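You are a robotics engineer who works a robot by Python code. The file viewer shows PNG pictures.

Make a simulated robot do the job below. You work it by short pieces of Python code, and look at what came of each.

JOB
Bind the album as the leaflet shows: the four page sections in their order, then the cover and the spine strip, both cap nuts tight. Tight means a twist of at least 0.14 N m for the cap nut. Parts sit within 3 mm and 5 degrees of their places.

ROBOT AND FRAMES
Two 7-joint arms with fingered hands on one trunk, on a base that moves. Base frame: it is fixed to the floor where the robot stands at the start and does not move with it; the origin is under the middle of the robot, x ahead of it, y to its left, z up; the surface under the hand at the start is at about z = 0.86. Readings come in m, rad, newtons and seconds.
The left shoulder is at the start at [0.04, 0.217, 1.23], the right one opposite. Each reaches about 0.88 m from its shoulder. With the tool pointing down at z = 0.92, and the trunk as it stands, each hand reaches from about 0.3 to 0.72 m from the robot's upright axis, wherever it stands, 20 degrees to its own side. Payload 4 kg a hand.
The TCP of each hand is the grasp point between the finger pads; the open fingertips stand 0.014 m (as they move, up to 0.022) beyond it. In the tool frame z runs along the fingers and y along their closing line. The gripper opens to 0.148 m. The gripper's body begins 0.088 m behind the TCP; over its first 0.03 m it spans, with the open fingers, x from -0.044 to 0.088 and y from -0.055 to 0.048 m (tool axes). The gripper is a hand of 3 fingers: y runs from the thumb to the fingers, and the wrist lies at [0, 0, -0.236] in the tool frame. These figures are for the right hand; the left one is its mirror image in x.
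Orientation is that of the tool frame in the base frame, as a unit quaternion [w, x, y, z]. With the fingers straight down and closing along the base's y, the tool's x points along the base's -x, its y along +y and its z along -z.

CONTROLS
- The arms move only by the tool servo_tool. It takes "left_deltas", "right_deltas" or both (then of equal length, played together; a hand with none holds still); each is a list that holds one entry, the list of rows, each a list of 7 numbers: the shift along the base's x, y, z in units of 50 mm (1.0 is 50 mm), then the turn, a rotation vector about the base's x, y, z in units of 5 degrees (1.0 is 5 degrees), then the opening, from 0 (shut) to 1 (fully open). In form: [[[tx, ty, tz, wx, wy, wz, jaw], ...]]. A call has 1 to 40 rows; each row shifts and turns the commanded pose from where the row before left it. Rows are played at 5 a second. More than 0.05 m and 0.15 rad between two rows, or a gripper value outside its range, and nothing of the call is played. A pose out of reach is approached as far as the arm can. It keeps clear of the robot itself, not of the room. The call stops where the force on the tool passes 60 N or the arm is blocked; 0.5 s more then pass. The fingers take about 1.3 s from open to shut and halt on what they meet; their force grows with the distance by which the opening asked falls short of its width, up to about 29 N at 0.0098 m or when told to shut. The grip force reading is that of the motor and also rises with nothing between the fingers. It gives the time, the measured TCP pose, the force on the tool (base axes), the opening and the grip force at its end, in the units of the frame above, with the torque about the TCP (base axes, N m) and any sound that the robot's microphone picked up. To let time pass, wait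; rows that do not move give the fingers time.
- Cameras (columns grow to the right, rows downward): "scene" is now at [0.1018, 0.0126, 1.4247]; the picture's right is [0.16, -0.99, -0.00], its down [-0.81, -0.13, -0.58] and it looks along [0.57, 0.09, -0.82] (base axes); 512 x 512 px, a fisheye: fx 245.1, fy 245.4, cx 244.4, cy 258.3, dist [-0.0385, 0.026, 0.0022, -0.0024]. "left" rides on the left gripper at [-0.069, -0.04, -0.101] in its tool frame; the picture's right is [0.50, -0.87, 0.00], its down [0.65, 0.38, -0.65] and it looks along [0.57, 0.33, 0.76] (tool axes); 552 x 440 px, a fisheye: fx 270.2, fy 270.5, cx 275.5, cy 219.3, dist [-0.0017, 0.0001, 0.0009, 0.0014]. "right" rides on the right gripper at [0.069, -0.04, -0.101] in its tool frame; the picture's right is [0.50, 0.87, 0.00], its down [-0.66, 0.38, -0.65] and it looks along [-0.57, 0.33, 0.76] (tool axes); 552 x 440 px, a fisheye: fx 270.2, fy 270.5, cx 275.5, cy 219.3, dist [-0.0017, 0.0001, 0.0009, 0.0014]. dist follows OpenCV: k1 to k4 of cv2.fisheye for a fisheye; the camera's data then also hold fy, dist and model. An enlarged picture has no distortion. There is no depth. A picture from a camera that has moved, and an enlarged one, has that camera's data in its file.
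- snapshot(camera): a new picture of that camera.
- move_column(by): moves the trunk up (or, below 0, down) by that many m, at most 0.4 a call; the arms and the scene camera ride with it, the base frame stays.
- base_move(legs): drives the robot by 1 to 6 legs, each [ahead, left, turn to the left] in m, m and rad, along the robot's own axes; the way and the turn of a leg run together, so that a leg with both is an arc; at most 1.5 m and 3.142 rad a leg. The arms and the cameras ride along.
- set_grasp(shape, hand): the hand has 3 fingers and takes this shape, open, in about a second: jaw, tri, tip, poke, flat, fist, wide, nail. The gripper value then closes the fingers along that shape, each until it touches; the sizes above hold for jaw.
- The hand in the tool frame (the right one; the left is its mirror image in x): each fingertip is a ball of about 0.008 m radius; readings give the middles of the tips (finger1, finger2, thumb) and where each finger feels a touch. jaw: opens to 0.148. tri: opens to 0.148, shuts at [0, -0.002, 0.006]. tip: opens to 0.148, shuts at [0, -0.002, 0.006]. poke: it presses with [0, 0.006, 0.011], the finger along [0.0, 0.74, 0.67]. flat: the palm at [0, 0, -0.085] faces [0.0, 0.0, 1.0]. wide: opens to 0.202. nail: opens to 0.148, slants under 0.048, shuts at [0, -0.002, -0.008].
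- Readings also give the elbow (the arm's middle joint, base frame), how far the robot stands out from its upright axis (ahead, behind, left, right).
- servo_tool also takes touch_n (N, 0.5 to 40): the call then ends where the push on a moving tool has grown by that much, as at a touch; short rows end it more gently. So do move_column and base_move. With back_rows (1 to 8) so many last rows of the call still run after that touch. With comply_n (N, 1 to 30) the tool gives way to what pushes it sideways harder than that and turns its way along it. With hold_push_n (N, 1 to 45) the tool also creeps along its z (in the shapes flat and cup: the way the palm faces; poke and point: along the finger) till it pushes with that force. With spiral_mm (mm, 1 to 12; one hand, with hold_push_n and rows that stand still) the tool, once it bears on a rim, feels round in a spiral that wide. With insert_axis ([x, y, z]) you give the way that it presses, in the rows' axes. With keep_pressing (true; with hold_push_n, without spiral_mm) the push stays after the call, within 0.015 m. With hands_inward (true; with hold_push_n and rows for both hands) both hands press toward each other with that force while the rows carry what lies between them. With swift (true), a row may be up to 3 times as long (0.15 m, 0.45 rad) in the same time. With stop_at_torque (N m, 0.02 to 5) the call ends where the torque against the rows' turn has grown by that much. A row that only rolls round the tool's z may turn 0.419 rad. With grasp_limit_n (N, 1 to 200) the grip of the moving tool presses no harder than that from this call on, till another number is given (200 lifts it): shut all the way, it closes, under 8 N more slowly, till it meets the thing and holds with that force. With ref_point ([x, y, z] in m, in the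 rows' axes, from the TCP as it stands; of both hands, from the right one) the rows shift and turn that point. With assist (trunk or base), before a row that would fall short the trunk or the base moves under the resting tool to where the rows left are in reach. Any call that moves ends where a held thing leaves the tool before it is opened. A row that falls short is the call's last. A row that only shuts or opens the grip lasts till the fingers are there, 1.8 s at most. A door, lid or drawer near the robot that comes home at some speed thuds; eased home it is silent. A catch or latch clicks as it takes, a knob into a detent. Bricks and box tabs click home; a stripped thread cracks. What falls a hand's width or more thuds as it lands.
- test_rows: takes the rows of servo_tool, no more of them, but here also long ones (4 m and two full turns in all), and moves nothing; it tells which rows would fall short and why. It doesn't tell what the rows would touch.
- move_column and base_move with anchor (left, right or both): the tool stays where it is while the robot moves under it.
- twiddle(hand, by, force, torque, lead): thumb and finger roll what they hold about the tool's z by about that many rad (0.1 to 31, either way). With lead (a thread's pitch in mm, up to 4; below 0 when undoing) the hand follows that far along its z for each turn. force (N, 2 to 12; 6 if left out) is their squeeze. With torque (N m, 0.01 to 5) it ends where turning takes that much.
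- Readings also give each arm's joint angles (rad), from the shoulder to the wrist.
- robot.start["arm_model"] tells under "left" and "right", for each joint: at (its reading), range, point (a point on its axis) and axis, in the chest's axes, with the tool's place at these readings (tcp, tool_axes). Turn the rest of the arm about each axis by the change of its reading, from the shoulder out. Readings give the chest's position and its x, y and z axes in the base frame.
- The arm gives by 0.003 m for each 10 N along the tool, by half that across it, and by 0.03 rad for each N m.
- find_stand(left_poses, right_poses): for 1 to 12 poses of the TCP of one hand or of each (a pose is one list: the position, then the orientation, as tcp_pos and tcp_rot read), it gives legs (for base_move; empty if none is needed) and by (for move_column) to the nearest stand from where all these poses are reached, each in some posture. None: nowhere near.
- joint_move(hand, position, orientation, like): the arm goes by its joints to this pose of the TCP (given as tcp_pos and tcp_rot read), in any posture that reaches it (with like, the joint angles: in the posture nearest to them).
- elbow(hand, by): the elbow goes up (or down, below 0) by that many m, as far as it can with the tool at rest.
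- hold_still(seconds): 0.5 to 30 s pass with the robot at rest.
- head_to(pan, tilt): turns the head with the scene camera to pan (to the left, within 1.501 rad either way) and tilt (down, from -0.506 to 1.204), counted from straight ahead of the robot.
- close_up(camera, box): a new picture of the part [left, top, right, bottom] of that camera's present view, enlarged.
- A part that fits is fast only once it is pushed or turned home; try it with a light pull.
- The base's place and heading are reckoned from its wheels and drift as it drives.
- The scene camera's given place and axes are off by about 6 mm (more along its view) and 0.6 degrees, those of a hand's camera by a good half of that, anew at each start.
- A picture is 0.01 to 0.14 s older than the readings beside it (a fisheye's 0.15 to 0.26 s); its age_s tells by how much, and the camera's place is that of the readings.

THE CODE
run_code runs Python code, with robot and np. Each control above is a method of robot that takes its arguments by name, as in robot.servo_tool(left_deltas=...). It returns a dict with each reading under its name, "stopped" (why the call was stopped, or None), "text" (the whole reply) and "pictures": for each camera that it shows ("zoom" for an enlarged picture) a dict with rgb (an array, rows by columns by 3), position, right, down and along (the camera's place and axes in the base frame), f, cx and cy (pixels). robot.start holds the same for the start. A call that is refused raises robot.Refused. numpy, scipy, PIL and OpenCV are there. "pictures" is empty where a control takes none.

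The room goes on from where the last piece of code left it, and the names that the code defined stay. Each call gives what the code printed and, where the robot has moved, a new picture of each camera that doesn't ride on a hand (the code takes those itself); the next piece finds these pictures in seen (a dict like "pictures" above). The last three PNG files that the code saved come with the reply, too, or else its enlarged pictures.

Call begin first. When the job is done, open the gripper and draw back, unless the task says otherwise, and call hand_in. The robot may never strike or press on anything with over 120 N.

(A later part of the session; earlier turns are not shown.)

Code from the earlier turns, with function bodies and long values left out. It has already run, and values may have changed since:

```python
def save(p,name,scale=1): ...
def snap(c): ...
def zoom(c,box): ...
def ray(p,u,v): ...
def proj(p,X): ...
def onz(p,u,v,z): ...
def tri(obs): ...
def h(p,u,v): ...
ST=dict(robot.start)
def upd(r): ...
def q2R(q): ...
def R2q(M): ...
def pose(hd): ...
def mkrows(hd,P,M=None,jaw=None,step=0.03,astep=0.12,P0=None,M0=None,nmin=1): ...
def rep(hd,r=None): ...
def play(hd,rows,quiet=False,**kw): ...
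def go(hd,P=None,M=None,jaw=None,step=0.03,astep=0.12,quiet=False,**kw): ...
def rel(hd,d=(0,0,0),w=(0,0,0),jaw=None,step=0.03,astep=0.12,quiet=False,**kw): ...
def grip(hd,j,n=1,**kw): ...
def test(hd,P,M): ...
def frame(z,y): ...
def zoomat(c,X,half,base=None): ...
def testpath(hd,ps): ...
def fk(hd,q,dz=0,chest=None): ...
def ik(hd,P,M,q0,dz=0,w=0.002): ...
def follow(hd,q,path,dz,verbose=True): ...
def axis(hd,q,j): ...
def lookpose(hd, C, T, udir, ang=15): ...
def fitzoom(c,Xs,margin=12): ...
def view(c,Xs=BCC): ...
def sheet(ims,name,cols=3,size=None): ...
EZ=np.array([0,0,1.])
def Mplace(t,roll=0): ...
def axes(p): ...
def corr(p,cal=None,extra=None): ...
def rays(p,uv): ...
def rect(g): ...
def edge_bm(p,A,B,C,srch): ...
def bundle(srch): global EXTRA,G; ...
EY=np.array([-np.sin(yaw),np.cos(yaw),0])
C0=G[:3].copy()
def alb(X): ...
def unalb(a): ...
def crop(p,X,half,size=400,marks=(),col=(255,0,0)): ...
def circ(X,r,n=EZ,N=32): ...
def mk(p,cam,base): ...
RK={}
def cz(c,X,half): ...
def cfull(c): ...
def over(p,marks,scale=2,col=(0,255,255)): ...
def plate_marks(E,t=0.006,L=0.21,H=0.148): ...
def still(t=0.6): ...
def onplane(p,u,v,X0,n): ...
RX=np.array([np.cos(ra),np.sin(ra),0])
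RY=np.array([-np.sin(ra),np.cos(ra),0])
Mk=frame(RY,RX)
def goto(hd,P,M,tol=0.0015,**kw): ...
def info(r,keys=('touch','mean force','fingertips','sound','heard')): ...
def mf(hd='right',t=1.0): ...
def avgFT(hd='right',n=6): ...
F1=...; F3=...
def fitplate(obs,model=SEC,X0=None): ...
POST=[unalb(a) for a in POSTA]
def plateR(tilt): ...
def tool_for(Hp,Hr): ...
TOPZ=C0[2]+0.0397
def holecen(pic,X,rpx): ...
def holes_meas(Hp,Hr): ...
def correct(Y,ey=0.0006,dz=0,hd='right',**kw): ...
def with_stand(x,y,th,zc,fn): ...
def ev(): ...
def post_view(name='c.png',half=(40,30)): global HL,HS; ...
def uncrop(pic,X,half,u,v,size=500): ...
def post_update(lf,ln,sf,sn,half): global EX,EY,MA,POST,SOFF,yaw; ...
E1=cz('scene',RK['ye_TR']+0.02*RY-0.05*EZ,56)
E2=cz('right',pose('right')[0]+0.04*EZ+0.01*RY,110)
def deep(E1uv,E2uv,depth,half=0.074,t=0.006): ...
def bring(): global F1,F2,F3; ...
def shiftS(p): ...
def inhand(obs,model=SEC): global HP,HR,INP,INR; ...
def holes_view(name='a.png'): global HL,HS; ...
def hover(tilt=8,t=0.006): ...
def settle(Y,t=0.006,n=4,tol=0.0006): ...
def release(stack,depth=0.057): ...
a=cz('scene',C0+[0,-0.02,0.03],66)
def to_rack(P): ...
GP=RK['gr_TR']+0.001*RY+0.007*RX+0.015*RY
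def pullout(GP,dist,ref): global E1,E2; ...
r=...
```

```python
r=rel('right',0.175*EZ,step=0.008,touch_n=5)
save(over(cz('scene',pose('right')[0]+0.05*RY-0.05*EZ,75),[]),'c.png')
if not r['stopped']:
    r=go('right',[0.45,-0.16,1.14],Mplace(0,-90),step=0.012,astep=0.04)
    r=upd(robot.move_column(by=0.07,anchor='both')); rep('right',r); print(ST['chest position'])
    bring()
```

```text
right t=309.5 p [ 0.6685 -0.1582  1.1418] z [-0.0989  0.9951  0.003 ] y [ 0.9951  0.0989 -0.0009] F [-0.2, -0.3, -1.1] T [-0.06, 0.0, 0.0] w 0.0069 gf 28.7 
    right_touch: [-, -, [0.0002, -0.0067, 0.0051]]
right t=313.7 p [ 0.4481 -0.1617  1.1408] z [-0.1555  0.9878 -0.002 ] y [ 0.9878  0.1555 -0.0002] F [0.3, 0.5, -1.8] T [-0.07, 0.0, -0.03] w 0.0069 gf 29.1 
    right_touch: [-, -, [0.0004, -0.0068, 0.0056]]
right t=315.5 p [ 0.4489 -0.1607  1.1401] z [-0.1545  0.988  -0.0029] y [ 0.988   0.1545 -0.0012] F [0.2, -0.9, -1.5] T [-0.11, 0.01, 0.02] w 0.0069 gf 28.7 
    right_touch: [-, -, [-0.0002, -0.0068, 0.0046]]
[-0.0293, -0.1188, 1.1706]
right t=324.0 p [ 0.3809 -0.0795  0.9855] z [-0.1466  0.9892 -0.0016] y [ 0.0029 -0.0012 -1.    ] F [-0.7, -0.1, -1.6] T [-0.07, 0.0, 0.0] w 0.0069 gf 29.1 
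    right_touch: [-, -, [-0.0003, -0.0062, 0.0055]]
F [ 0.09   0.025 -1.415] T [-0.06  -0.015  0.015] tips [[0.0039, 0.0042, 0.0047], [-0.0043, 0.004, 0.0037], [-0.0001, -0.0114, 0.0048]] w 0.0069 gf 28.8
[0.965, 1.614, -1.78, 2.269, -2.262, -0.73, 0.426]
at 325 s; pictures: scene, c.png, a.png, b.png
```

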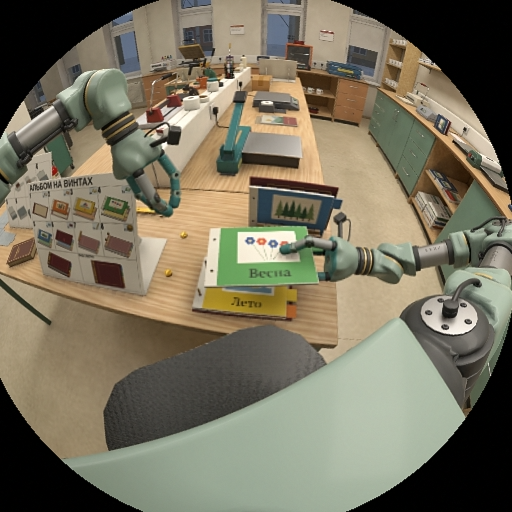

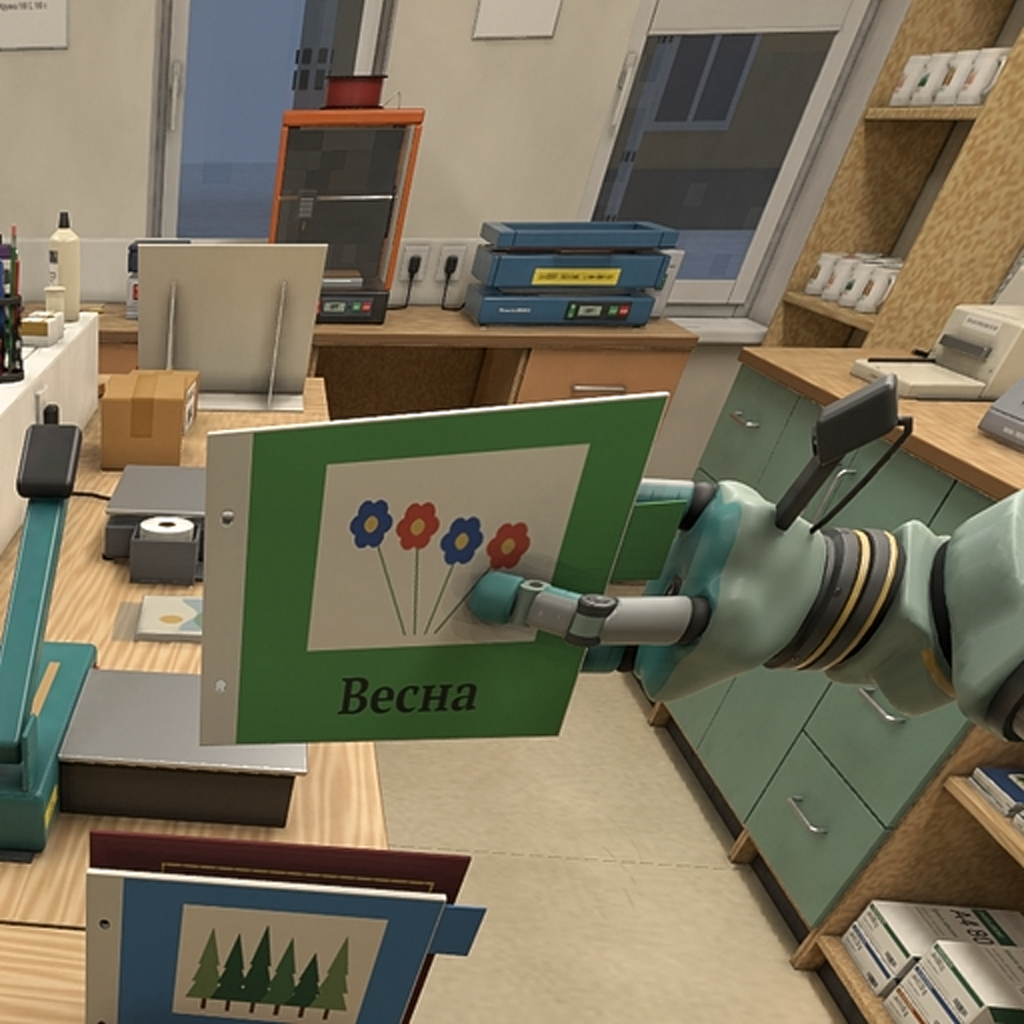

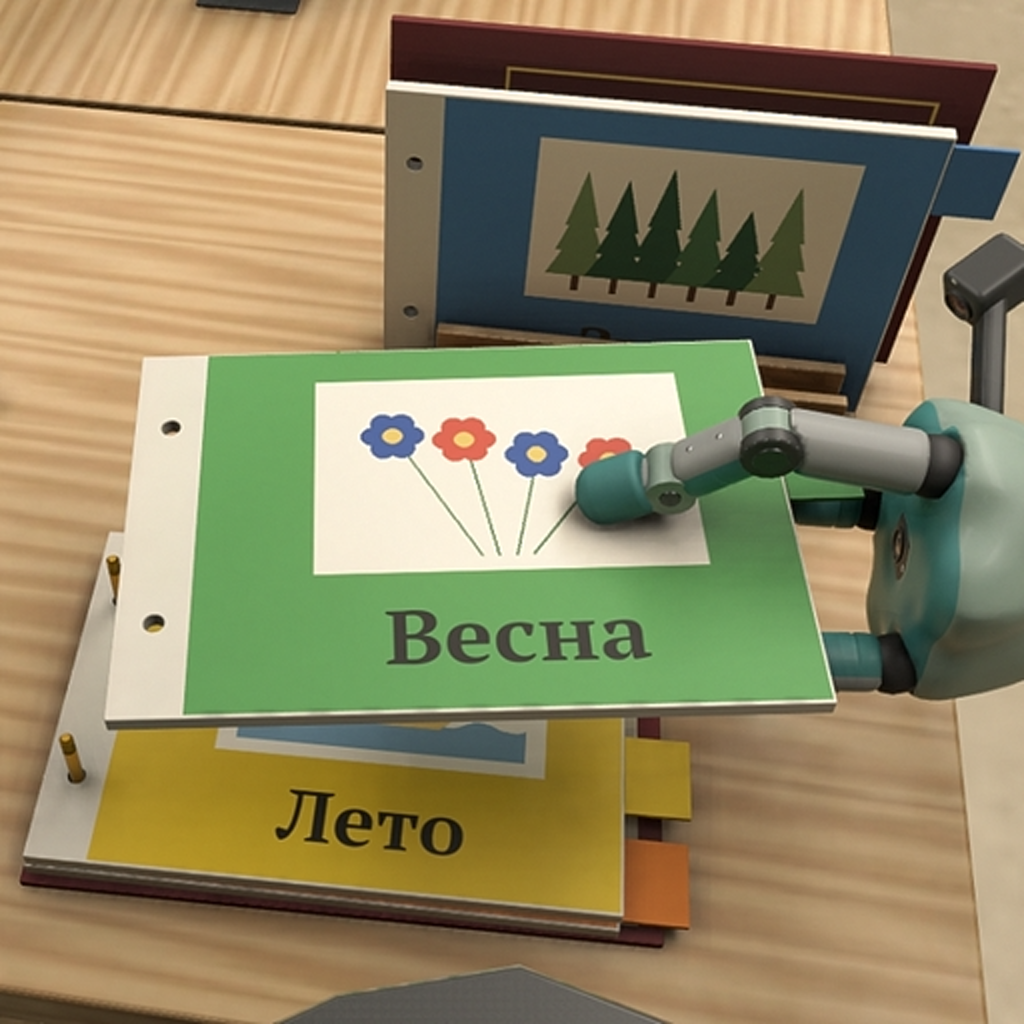

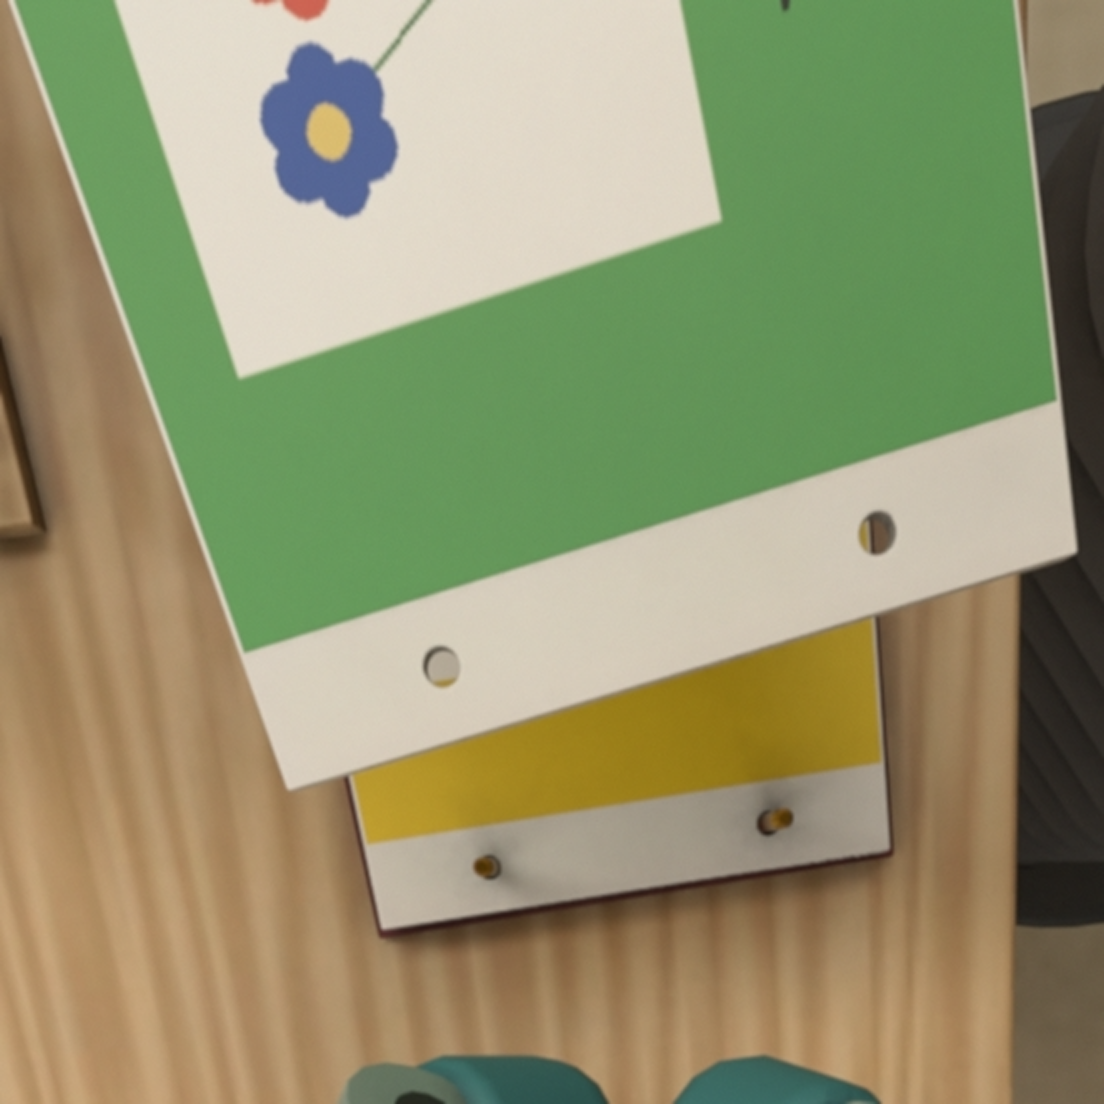

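```python
F1s=shiftS(F1)
inhand([('hf',h(F1s,170,427)),('hn',h(F1s,153,623)),('TL',h(F1s,142,357)),('BL',h(F1s,105,719)),('TR',h(F1s,752,340)),('BR',h(F1s,836,702)),
 ('hf',h(F3,441,666)),('hn',h(F3,877,532)),('TL',h(F3,288,790)),('BL',h(F3,1078,552))])
post_view()
```

```text
res mm [0.3 0.2 0.5 0.5 0.8 0.4 0.5 0.1 0.5 0.3]
holes mid (album) [-0.0082  0.0701  0.1265] rot about EX,EY,EZ deg [-1.4789 -0.1249  6.4239] in tool [-0.0177 -0.0045  0.1442]
at 326 s; pictures: scene, c.png
```

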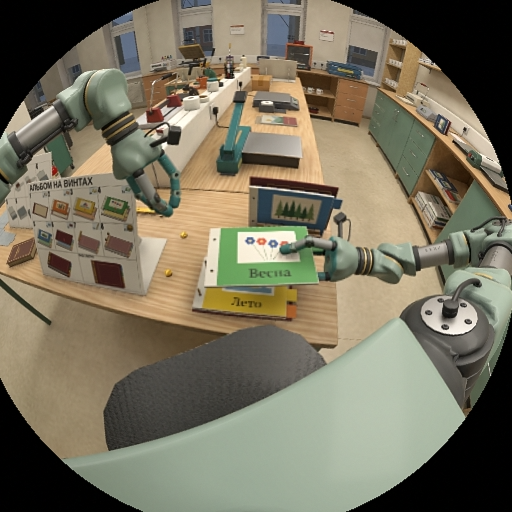

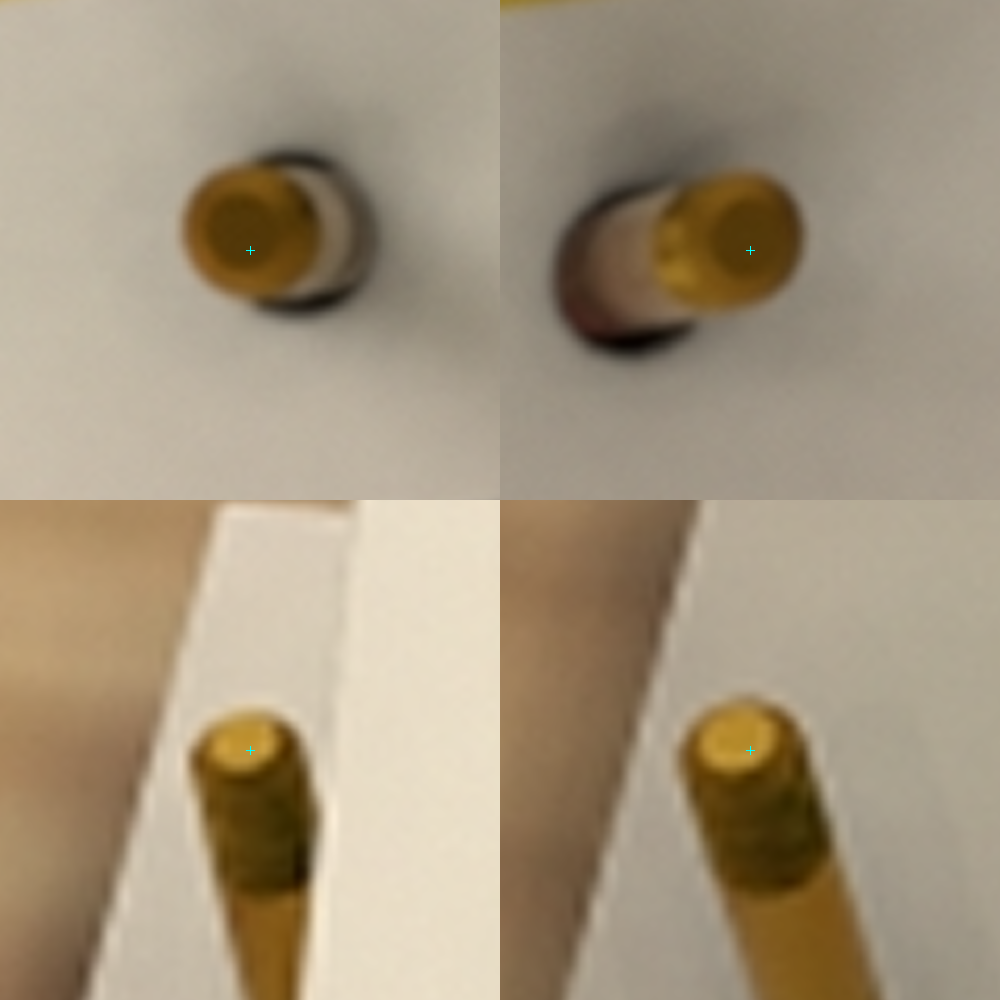

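```python
post_update((243,230),(747,233),(244,743),(737,740),(40,30))
Y=hover(); Y,ok=settle(Y); print(ok)
if ok:
    r=rel('right',-0.009*EZ,step=0.002,touch_n=2.0); holes_view('c.png'); avgFT(n=2)
```

```text
moved mm [ 0.2538 -0.7552  0.    ] scene off [ 0.1873 -0.9921 -0.3109]
moved mm [ 0.1556 -0.6368  0.    ] scene off [ 0.0875 -1.1265 -0.4088]
spacing 0.08050339511668671 yaw 8.772708532193063
right t=328.4 p [ 0.3657 -0.0414  0.9268] z [-0.0301  0.9933 -0.1119] y [ 0.0187 -0.1113 -0.9936] F [0.2, -1.0, -1.8] T [-0.05, 0.01, -0.01] w 0.0069 gf 28.8 
    right_touch: [-, -, [-0.0001, -0.0073, 0.0052]]
hole-post mm EX 2.56 EY 2.72 | top over tip 9.6 | tri err 0.12
hole-post mm EX 2.52 EY 3.12 | top over tip 9.6 | tri err 0.10
corr mm [-2.1588 -2.6802 -1.6341] yaw 0.2787192552184643
hole-post mm EX 0.64 EY 0.21 | top over tip 8.7 | tri err 0.10
hole-post mm EX 0.72 EY 0.60 | top over tip 8.4 | tri err 0.07
[0.855, 1.454, -1.81, 2.328, -1.73, -0.585, -0.295]
hole-post mm EX 0.12 EY 0.53 | top over tip 7.4 | tri err 0.07
hole-post mm EX 0.08 EY 0.91 | top over tip 7.3 | tri err 0.07
True
right t=333.2 p [ 0.3636 -0.0448  0.9158] z [-0.0301  0.9933 -0.1119] y [ 0.0187 -0.1113 -0.9936] F [-0.3, -0.6, -0.9] T [-0.09, -0.01, 0.0] w 0.0069 gf 29.4 
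    right_touch: [-, -, [0.0002, -0.0079, 0.0049]]
F [ 0.01  0.03 -1.35] T [-0.06   0.005  0.   ] tips [[0.0039, 0.0042, 0.0047], [-0.0043, 0.004, 0.0037], [-0.0001, -0.0114, 0.0048]] w 0.0069 gf 28.9
at 335 s; pictures: scene, b.png, a.png, c.png
```

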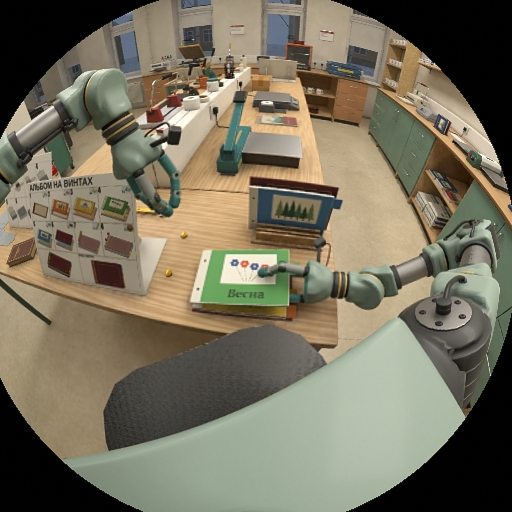

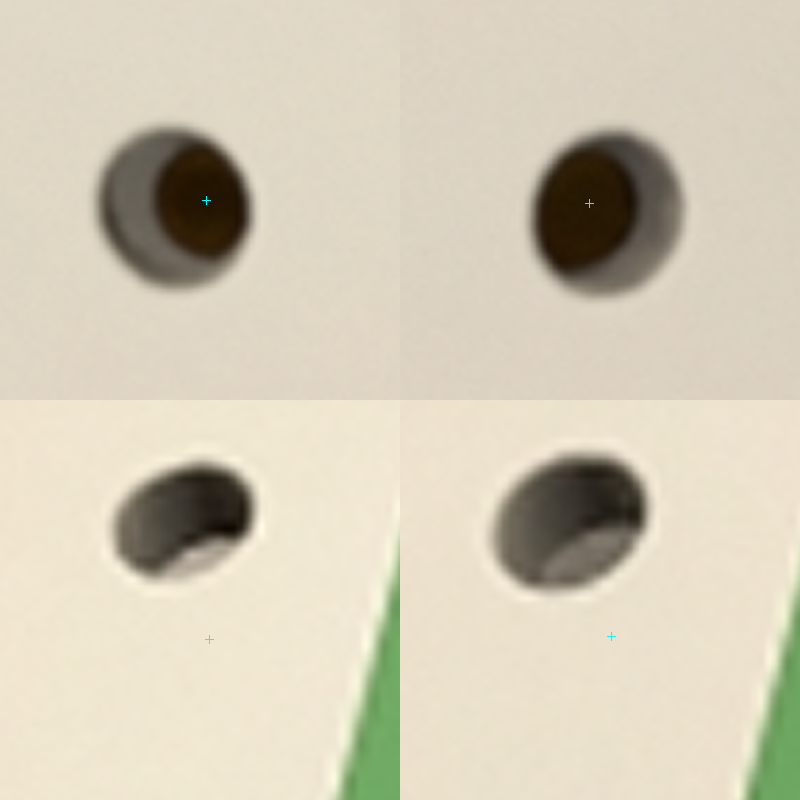

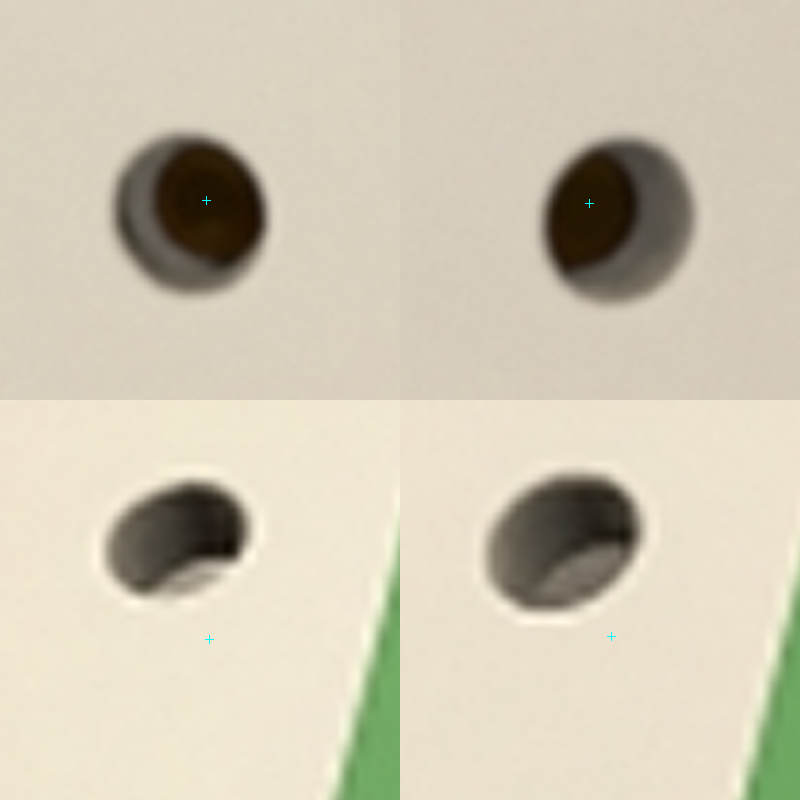

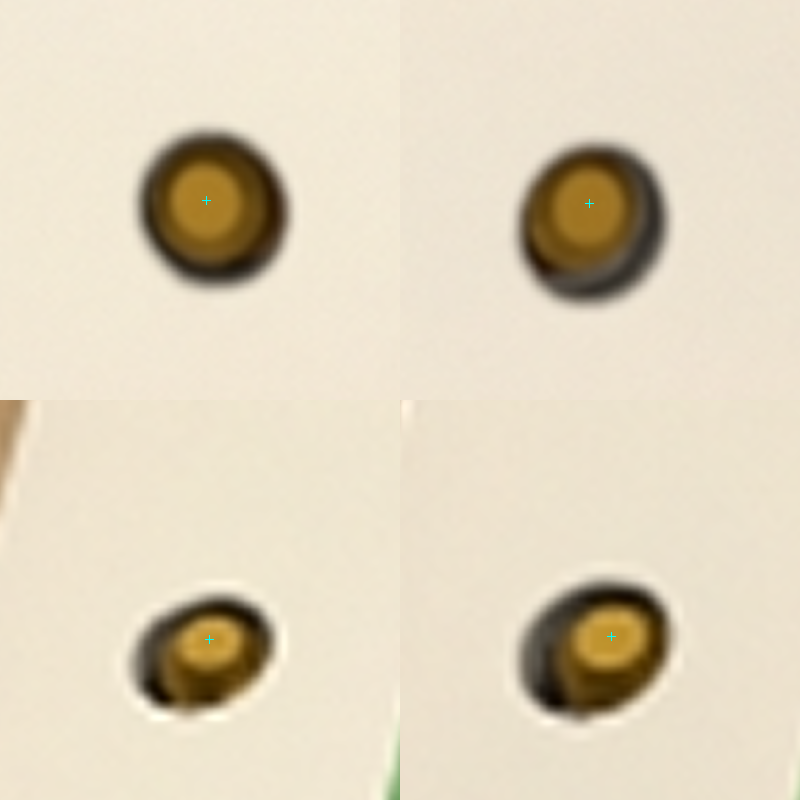

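```python
rel('right',-0.002*EZ,step=0.001,touch_n=3,quiet=True)
r=release(0.012,0.059)
if not r['stopped']: r=rel('right',-0.012*EY-0.002*EZ,step=0.002,touch_n=3.0); mf()
a=cz('scene',C0+[0,-0.02,0.03],66); save(over(shiftS(a),[np.r_[P_[:2],TOPZ] for P_ in POST]),'b.png')
```

```text
right meanF [-0.27, -0.34, -1.37] T [-0.02, 0.0, 0.02] tips [[0.0168, 0.0102, 0.0061], [-0.0169, 0.0104, 0.006], [0.0, -0.022, 0.0053]] touch [[0.0161, 0.0029, 0.0065], [-0.0168, 0.0031, 0.0071], None] w 0.0239 gf 0.2
right t=340.0 p [ 0.3656 -0.0565  0.9131] z [-0.0297  0.9831 -0.1807] y [ 0.0325 -0.1798 -0.9832] F [-0.6, 0.4, -0.7] T [0.02, -0.01, 0.03] w 0.0252 gf 0.0 
    right_touch: [[0.0174, 0.0036, 0.006], [-0.0188, 0.003, 0.0063], -]
right t=342.6 p [ 0.3694 -0.0823  0.9042] z [-0.0236  0.9414 -0.3365] y [ 0.0543 -0.3349 -0.9407] F [-0.5, 1.0, -0.6] T [-0.02, 0.02, 0.03] w 0.0246 gf 0.1 
    right_touch: [[0.0179, 0.0034, 0.004], -, -]
right t=344.0 p [ 0.3699 -0.0912  0.9021] z [-0.024   0.9175 -0.3969] y [ 0.0584 -0.395  -0.9168] F [-0.4, 0.2, -0.8] T [0.01, 0.02, 0.02] w 0.0255 gf 0.0 
    right_touch: [[0.018, 0.0034, 0.0032], -, -]
right t=348.0 p [ 0.3787 -0.1354  0.9002] z [-0.024   0.9175 -0.3969] y [ 0.0584 -0.395  -0.9168] F [0.3, 0.3, 0.9] T [0.04, -0.01, -0.02] w 0.0258 gf 0.1 
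right meanF [-0.16, 0.02, -0.13] T [0.0, -0.04, 0.02] tips [[0.0185, 0.0102, 0.0049], [-0.0184, 0.0099, 0.0058], [0.0, -0.022, 0.0053]] touch None w 0.0258 gf 0.0
right t=350.9 p [ 0.381  -0.1483  0.8975] z [-0.0229  0.9176 -0.3969] y [ 0.0567 -0.3951 -0.9169] F [0.1, 0.3, 0.1] T [0.0, -0.01, -0.01] w 0.0258 gf 0.0 
right meanF [0.23, 0.0, 0.03] T [0.01, 0.01, -0.01] tips [[0.0185, 0.0102, 0.0049], [-0.0184, 0.0099, 0.0058], [0.0, -0.022, 0.0053]] touch None w 0.0258 gf 0.0
at 352 s; pictures: scene, a.png, b.png
```

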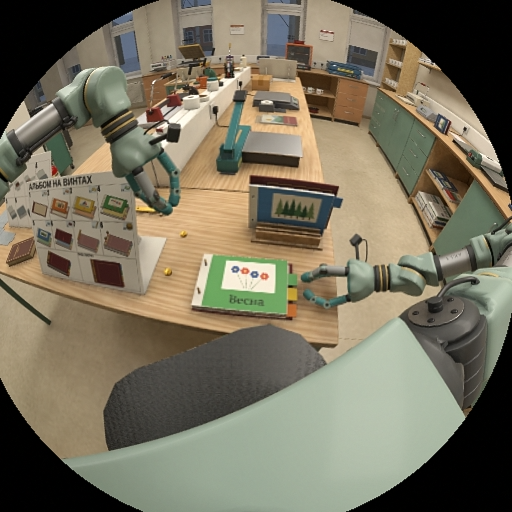

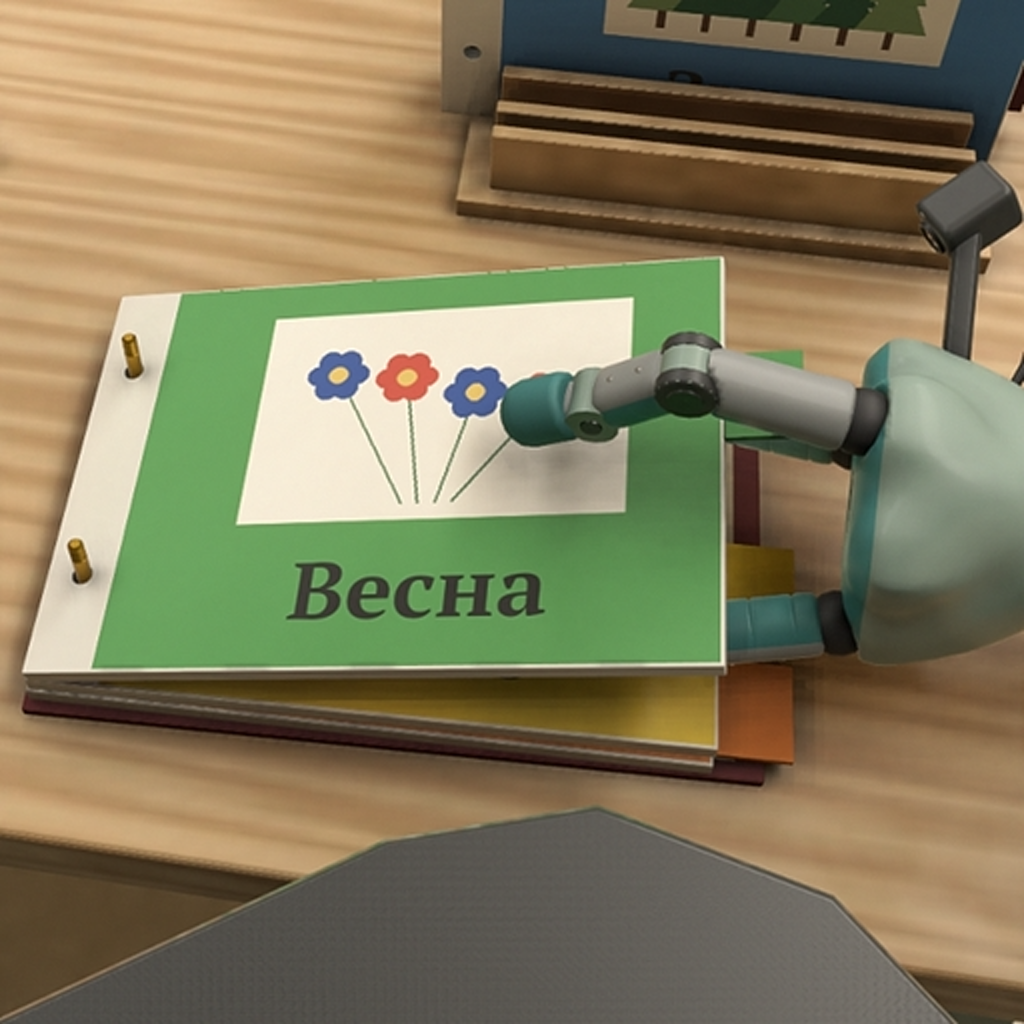

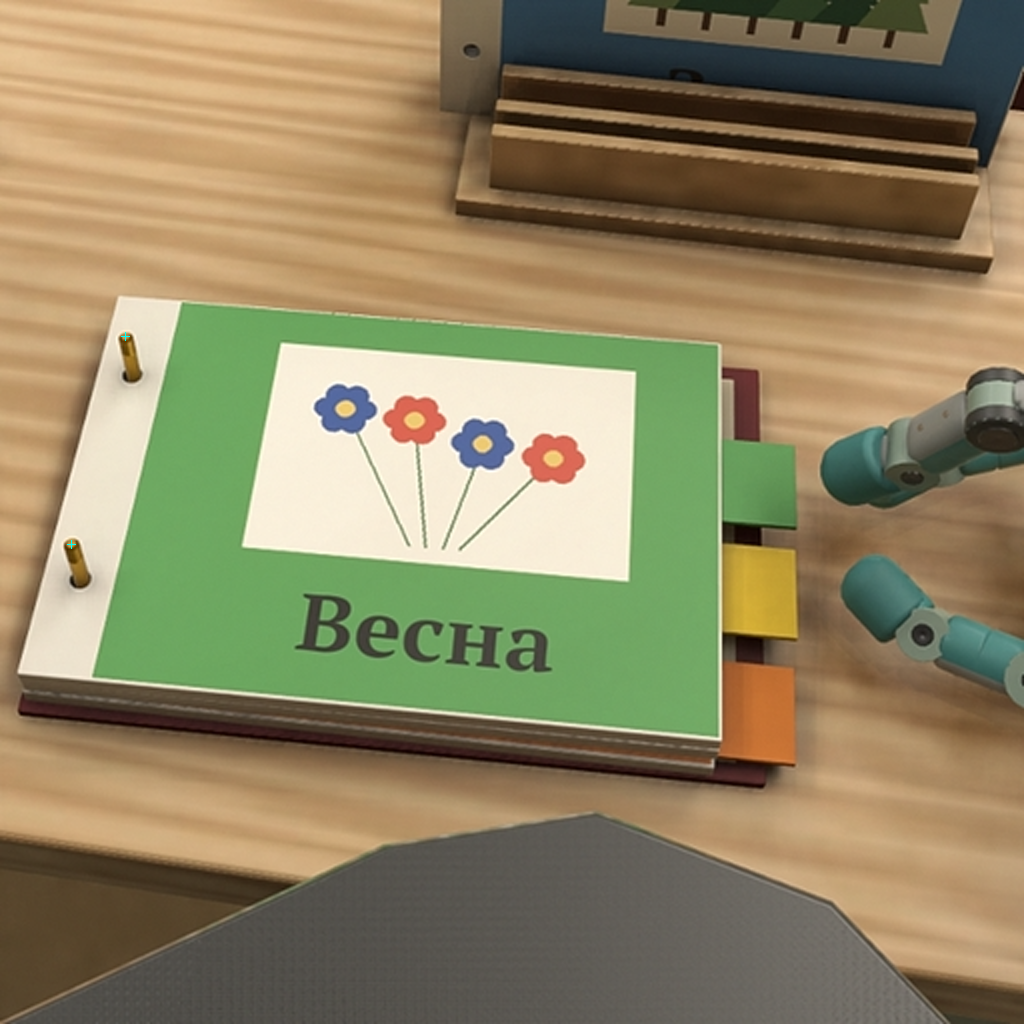

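```python
to_rack(None)
GP=RK['bl_TR']+0.001*RY+0.0055*RX+0.003*RY; GP[2]=0.9435
testpath('right',[(GP-0.065*RY,Mk),(GP,Mk),(GP-0.075*RY,Mk)])
r=pullout(GP,0.075,RK['bl_TR'])
```

```text
3 every row is in reach
right fingertips at the last pose, as now bent (base frame): [[0.588, -0.238, 0.96], [0.588, -0.239, 0.928], [0.561, -0.241, 0.944]]
right t=359.9 p [ 0.5777 -0.2292  0.9457] z [-0.1038  0.9946 -0.0001] y [0.9946 0.1038 0.002 ] F [-0.1, 0.4, -0.3] T [0.02, -0.01, 0.01] w 0.0209 gf 0.0 
right t=363.0 p [ 0.5721 -0.1732  0.9455] z [-0.1029  0.9947  0.0009] y [0.9947 0.1029 0.0011] F [-3.3, -0.1, -1.5] T [0.01, 0.14, -0.04] w 0.0198 gf 0.2 STOP:stopped in row 12 (right hand): the force on the tool changed by as much as was asked; the commanded pose now lies on the row's line, as far along as the tool got
    right_touch: [-, [-0.033, 0.0264, -0.0141], -]
right meanF [-3.88, 0.05, 0.19] T [0.0, 0.12, -0.08] tips [[0.0158, 0.0093, 0.0061], [-0.0153, 0.0087, 0.006], [0.0003, -0.0182, 0.0057]] touch [None, [-0.0331, 0.027, -0.0132], None] w 0.0199 gf 0.1
at 364 s; pictures: scene
```

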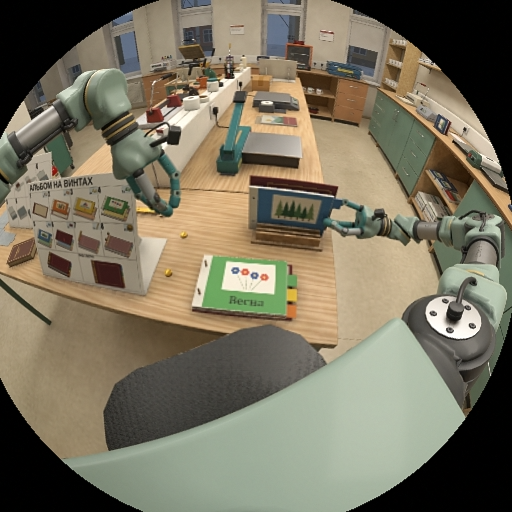

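```python
rel('right',-0.002*RX,quiet=True)
grip('right',0.0,n=2,grasp_limit_n=12); mf()
r=rel('right',-0.075*RY+0.001*RX,step=0.006,touch_n=6)
grip('right',0.14,n=2,quiet=True); still()
E1=shiftS(cz('scene',RK['bl_TR']+0.02*RY-0.05*EZ,60)); save(over(E1,[]),'a.png')
E2=cz('right',pose('right')[0]+0.04*EZ+0.01*RY,110); save(over(E2,[]),'b.png')
```

```text
right t=366.2 p [ 0.5705 -0.1746  0.9454] z [-0.1029  0.9947 -0.0012] y [0.9947 0.1029 0.0029] F [-0.5, 0.1, 0.0] T [-0.01, -0.01, 0.01] w 0.0077 gf 12.1 
    right_touch: [[0.0035, 0.0024, 0.0049], [-0.0032, 0.0018, 0.0052], [0.0, -0.0074, 0.0048]]
right meanF [0.07, 0.31, -0.06] T [0.01, -0.03, 0.05] tips [[0.0067, 0.0039, 0.0054], [-0.0058, 0.0035, 0.0042], [0.0003, -0.0125, 0.0056]] touch [[0.0039, 0.0013, 0.0054], [-0.003, 0.0005, 0.005], [0.0001, -0.0074, 0.0046]] w 0.0072 gf 11.9
right t=370.7 p [ 0.5815 -0.2474  0.9455] z [-0.1029  0.9947  0.0009] y [0.9947 0.1029 0.0011] F [0.8, 1.0, -0.2] T [-0.01, 0.01, 0.05] w 0.0067 gf 12.2 
    right_touch: [[0.0037, -0.0008, 0.0046], [-0.0035, -0.0009, 0.0047], [0.0003, -0.0079, 0.0059]]
at 373 s; pictures: scene, a.png, b.png
```

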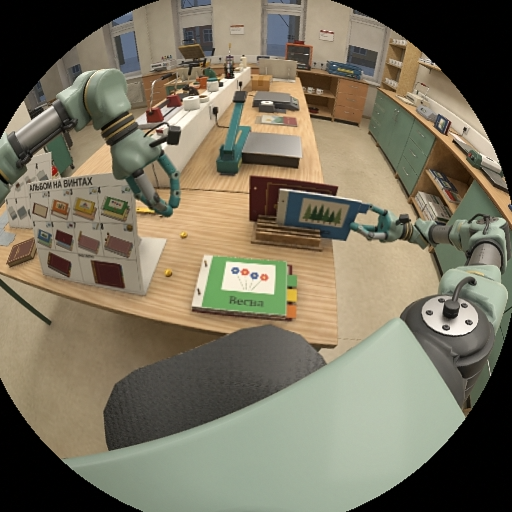

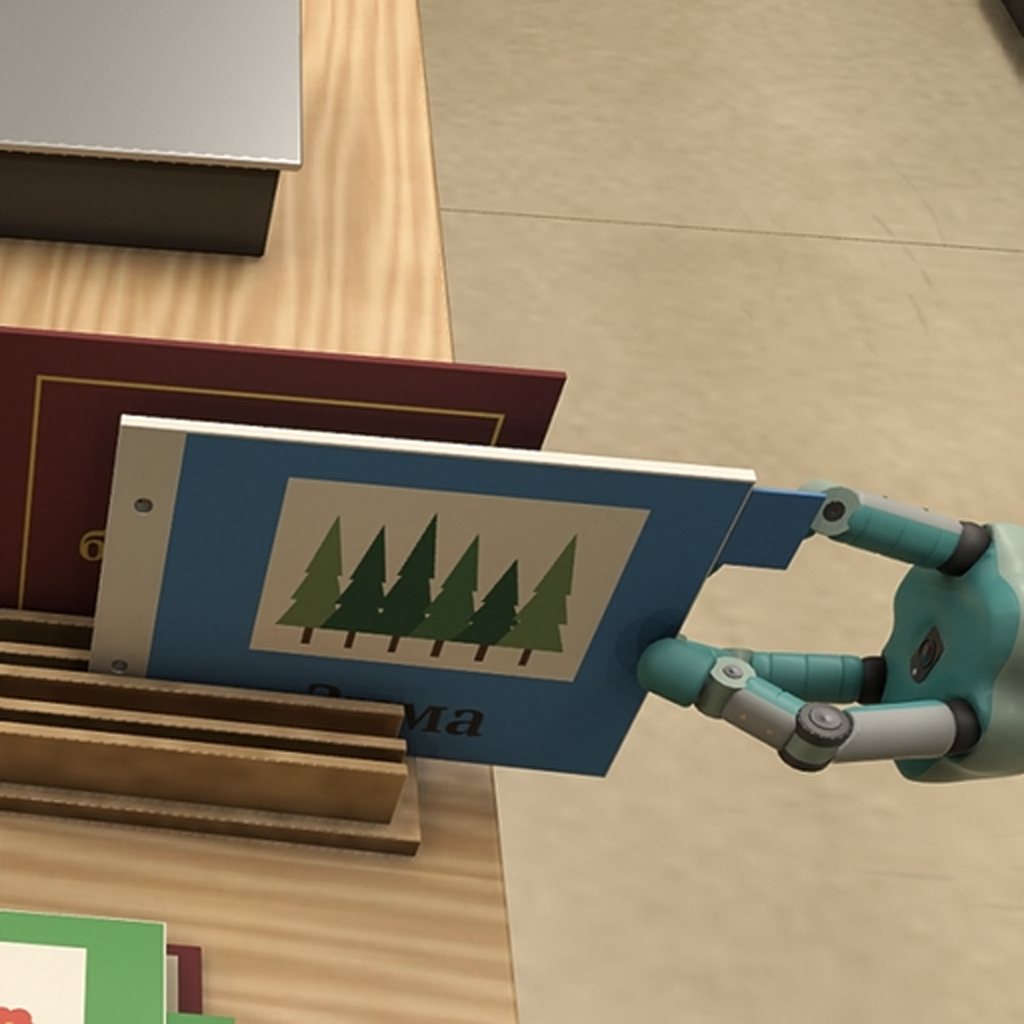

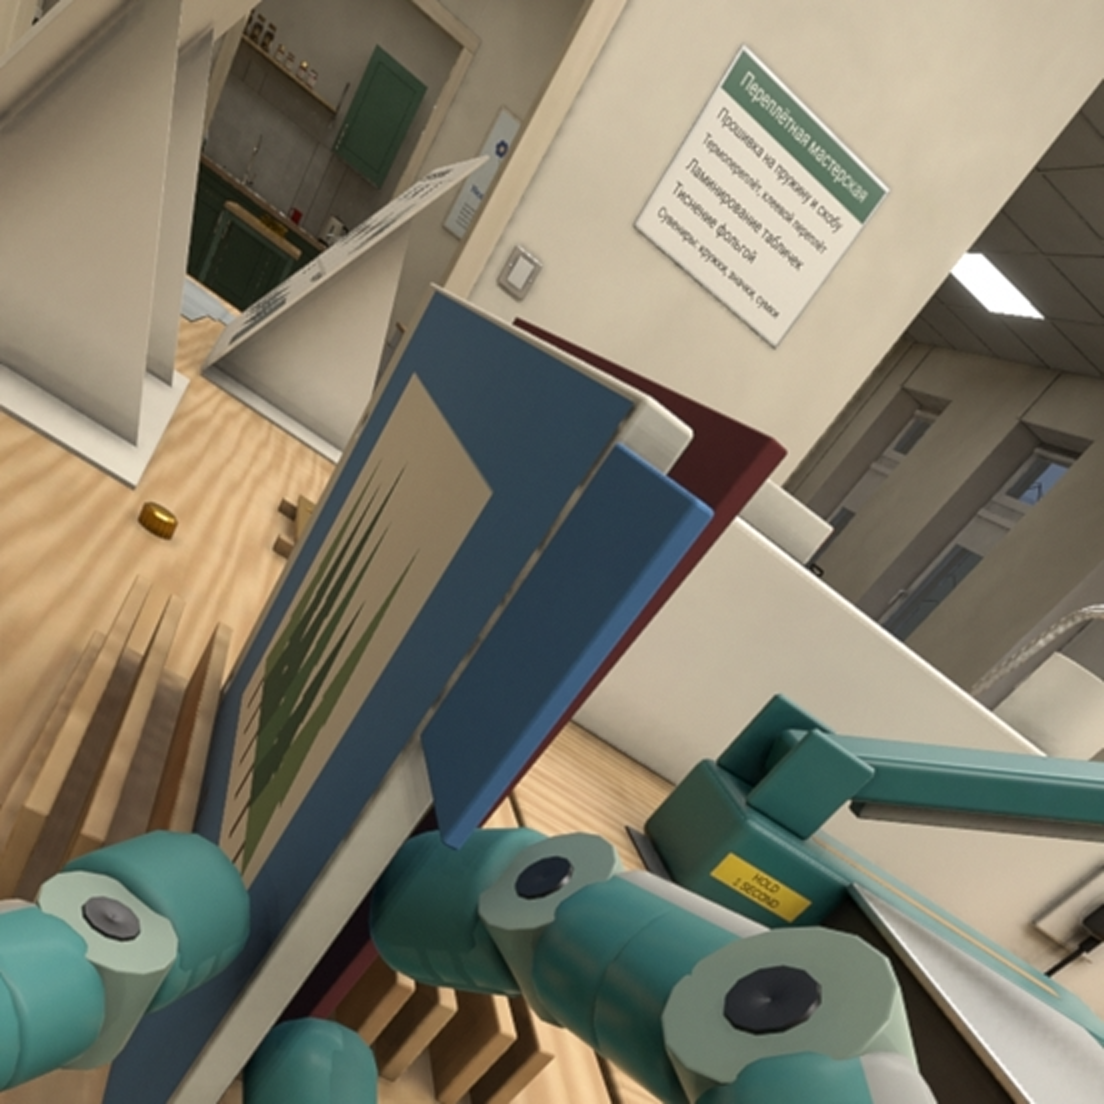

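```python
r=deep((756,482),(643,396),0.058)
if not r['stopped']:
    r=grip('right',0.0,n=2,grasp_limit_n=200)
    r=rel('right',0.022*EZ,step=0.003,touch_n=5); avgFT(n=3)
save(over(cz('scene',RK['bl_TR']+0.02*RY-0.05*EZ,60),[]),'a.png')
```

```text
corner [ 0.5729 -0.2484  1.0178] [0.0005019267034608544, 0.0005036930701505377] in tool [ 0.0725 -0.0054  0.0006]
shift -0.0014848568364111275 0.0016004662461335684 0.053607815837155744
right t=375.8 p [ 0.5759 -0.195   0.9433] z [-0.1069  0.9943  0.0009] y [0.9943 0.1069 0.0011] F [1.0, -0.3, -0.6] T [0.01, -0.01, -0.01] w 0.0202 gf 0.1 
right meanF [0.05, -0.04, -0.01] T [-0.01, 0.01, -0.04] tips [[0.016, 0.0081, 0.0059], [-0.0159, 0.0088, 0.0062], [0.0005, -0.0176, 0.0061]] touch None w 0.0202 gf 0.0
right t=378.1 p [ 0.5756 -0.1948  0.9433] z [-0.1078  0.9942 -0.0001] y [0.9942 0.1078 0.002 ] F [-0.4, -0.2, -0.2] T [-0.02, -0.03, -0.01] w 0.0056 gf 28.9 
    right_touch: [-, -, [-0.0006, -0.0068, 0.0051]]
right t=380.1 p [ 0.5745 -0.1947  0.9647] z [-0.1029  0.9947  0.003 ] y [ 0.9947  0.1029 -0.0008] F [-0.3, -0.4, -1.9] T [-0.05, 0.04, -0.02] w 0.0056 gf 28.7 
    right_touch: [-, -, [-0.0003, -0.0069, 0.0052]]
F [ 0.2033 -0.0167 -1.3933] T [-0.0767  0.     -0.0067] tips [[0.0048, 0.0036, 0.0053], [-0.0051, 0.0047, 0.0048], [0.0002, -0.0122, 0.0053]] w 0.0056 gf 29.2
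at 382 s; pictures: scene, a.png
```

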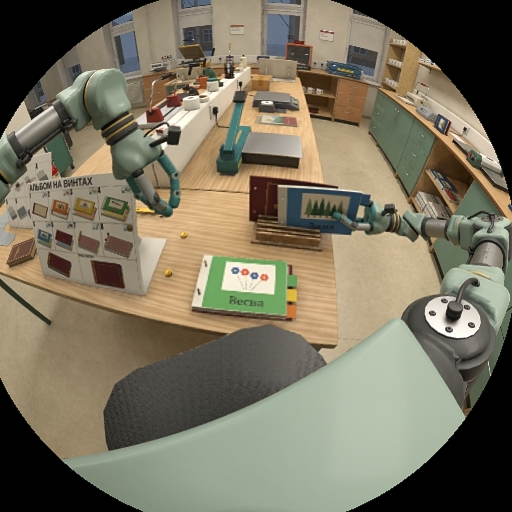

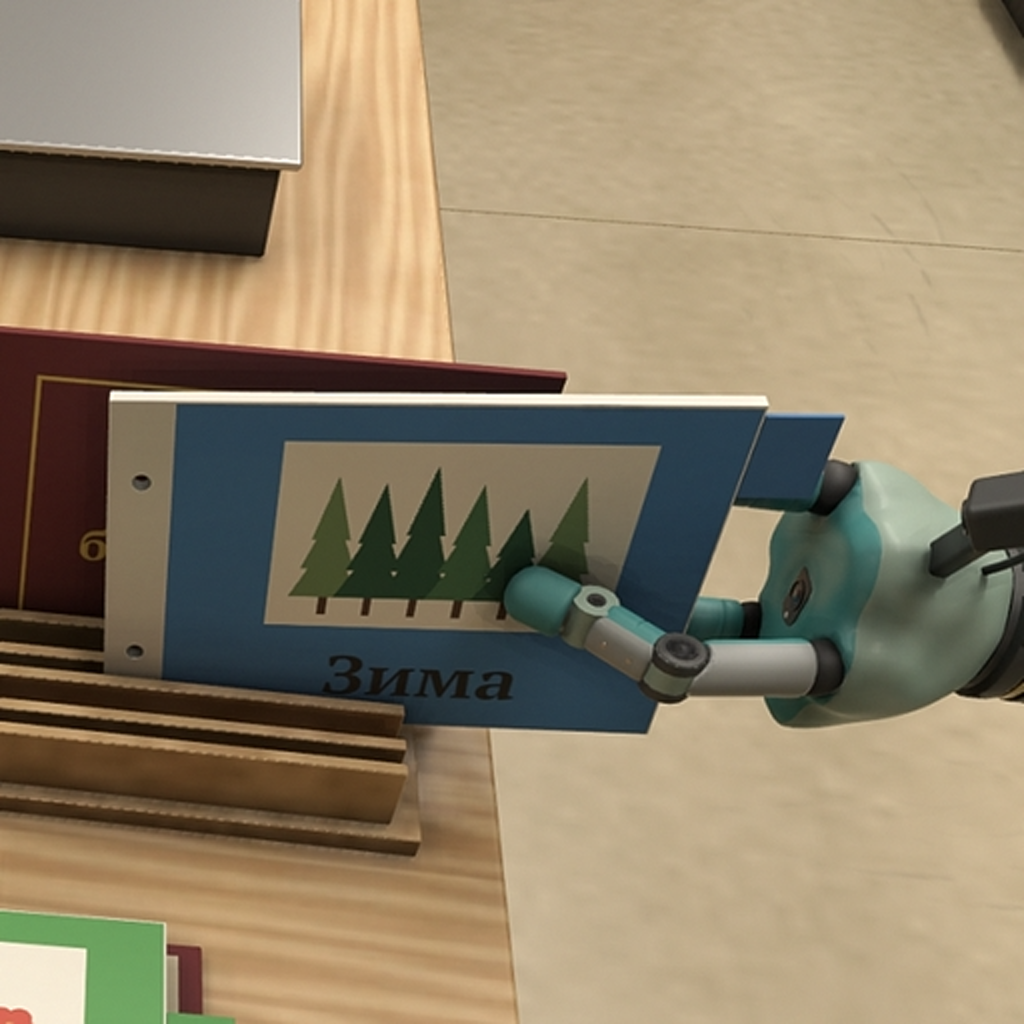

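```python
r=rel('right',0.055*EZ,step=0.008,touch_n=5)
if not r['stopped']: bring(); post_view()
```

```text
right t=384.3 p [ 0.5758 -0.1947  1.0199] z [-0.1009  0.9949  0.001 ] y [ 0.9949  0.1009 -0.0009] F [0.5, -0.6, -2.6] T [-0.09, -0.02, -0.03] w 0.0056 gf 28.9 
    right_touch: [-, -, [-0.0002, -0.0075, 0.0048]]
right t=394.0 p [ 0.38   -0.081   0.9858] z [-0.1523  0.9883  0.003 ] y [-0.003   0.0026 -1.    ] F [-0.1, -0.1, -1.0] T [-0.08, 0.0, -0.03] w 0.0057 gf 29.1 
    right_touch: [-, -, [0.0007, -0.0066, 0.0047]]
F [-0.08  -0.185 -1.525] T [-0.08   0.005 -0.005] tips [[0.0051, 0.0037, 0.0053], [-0.0051, 0.0047, 0.0048], [0.0002, -0.0122, 0.0053]] w 0.0057 gf 29.1
[0.813, 1.623, -1.623, 2.269, -2.262, -0.747, 0.452]
at 396 s; pictures: scene, a.png, b.png, c.png
```

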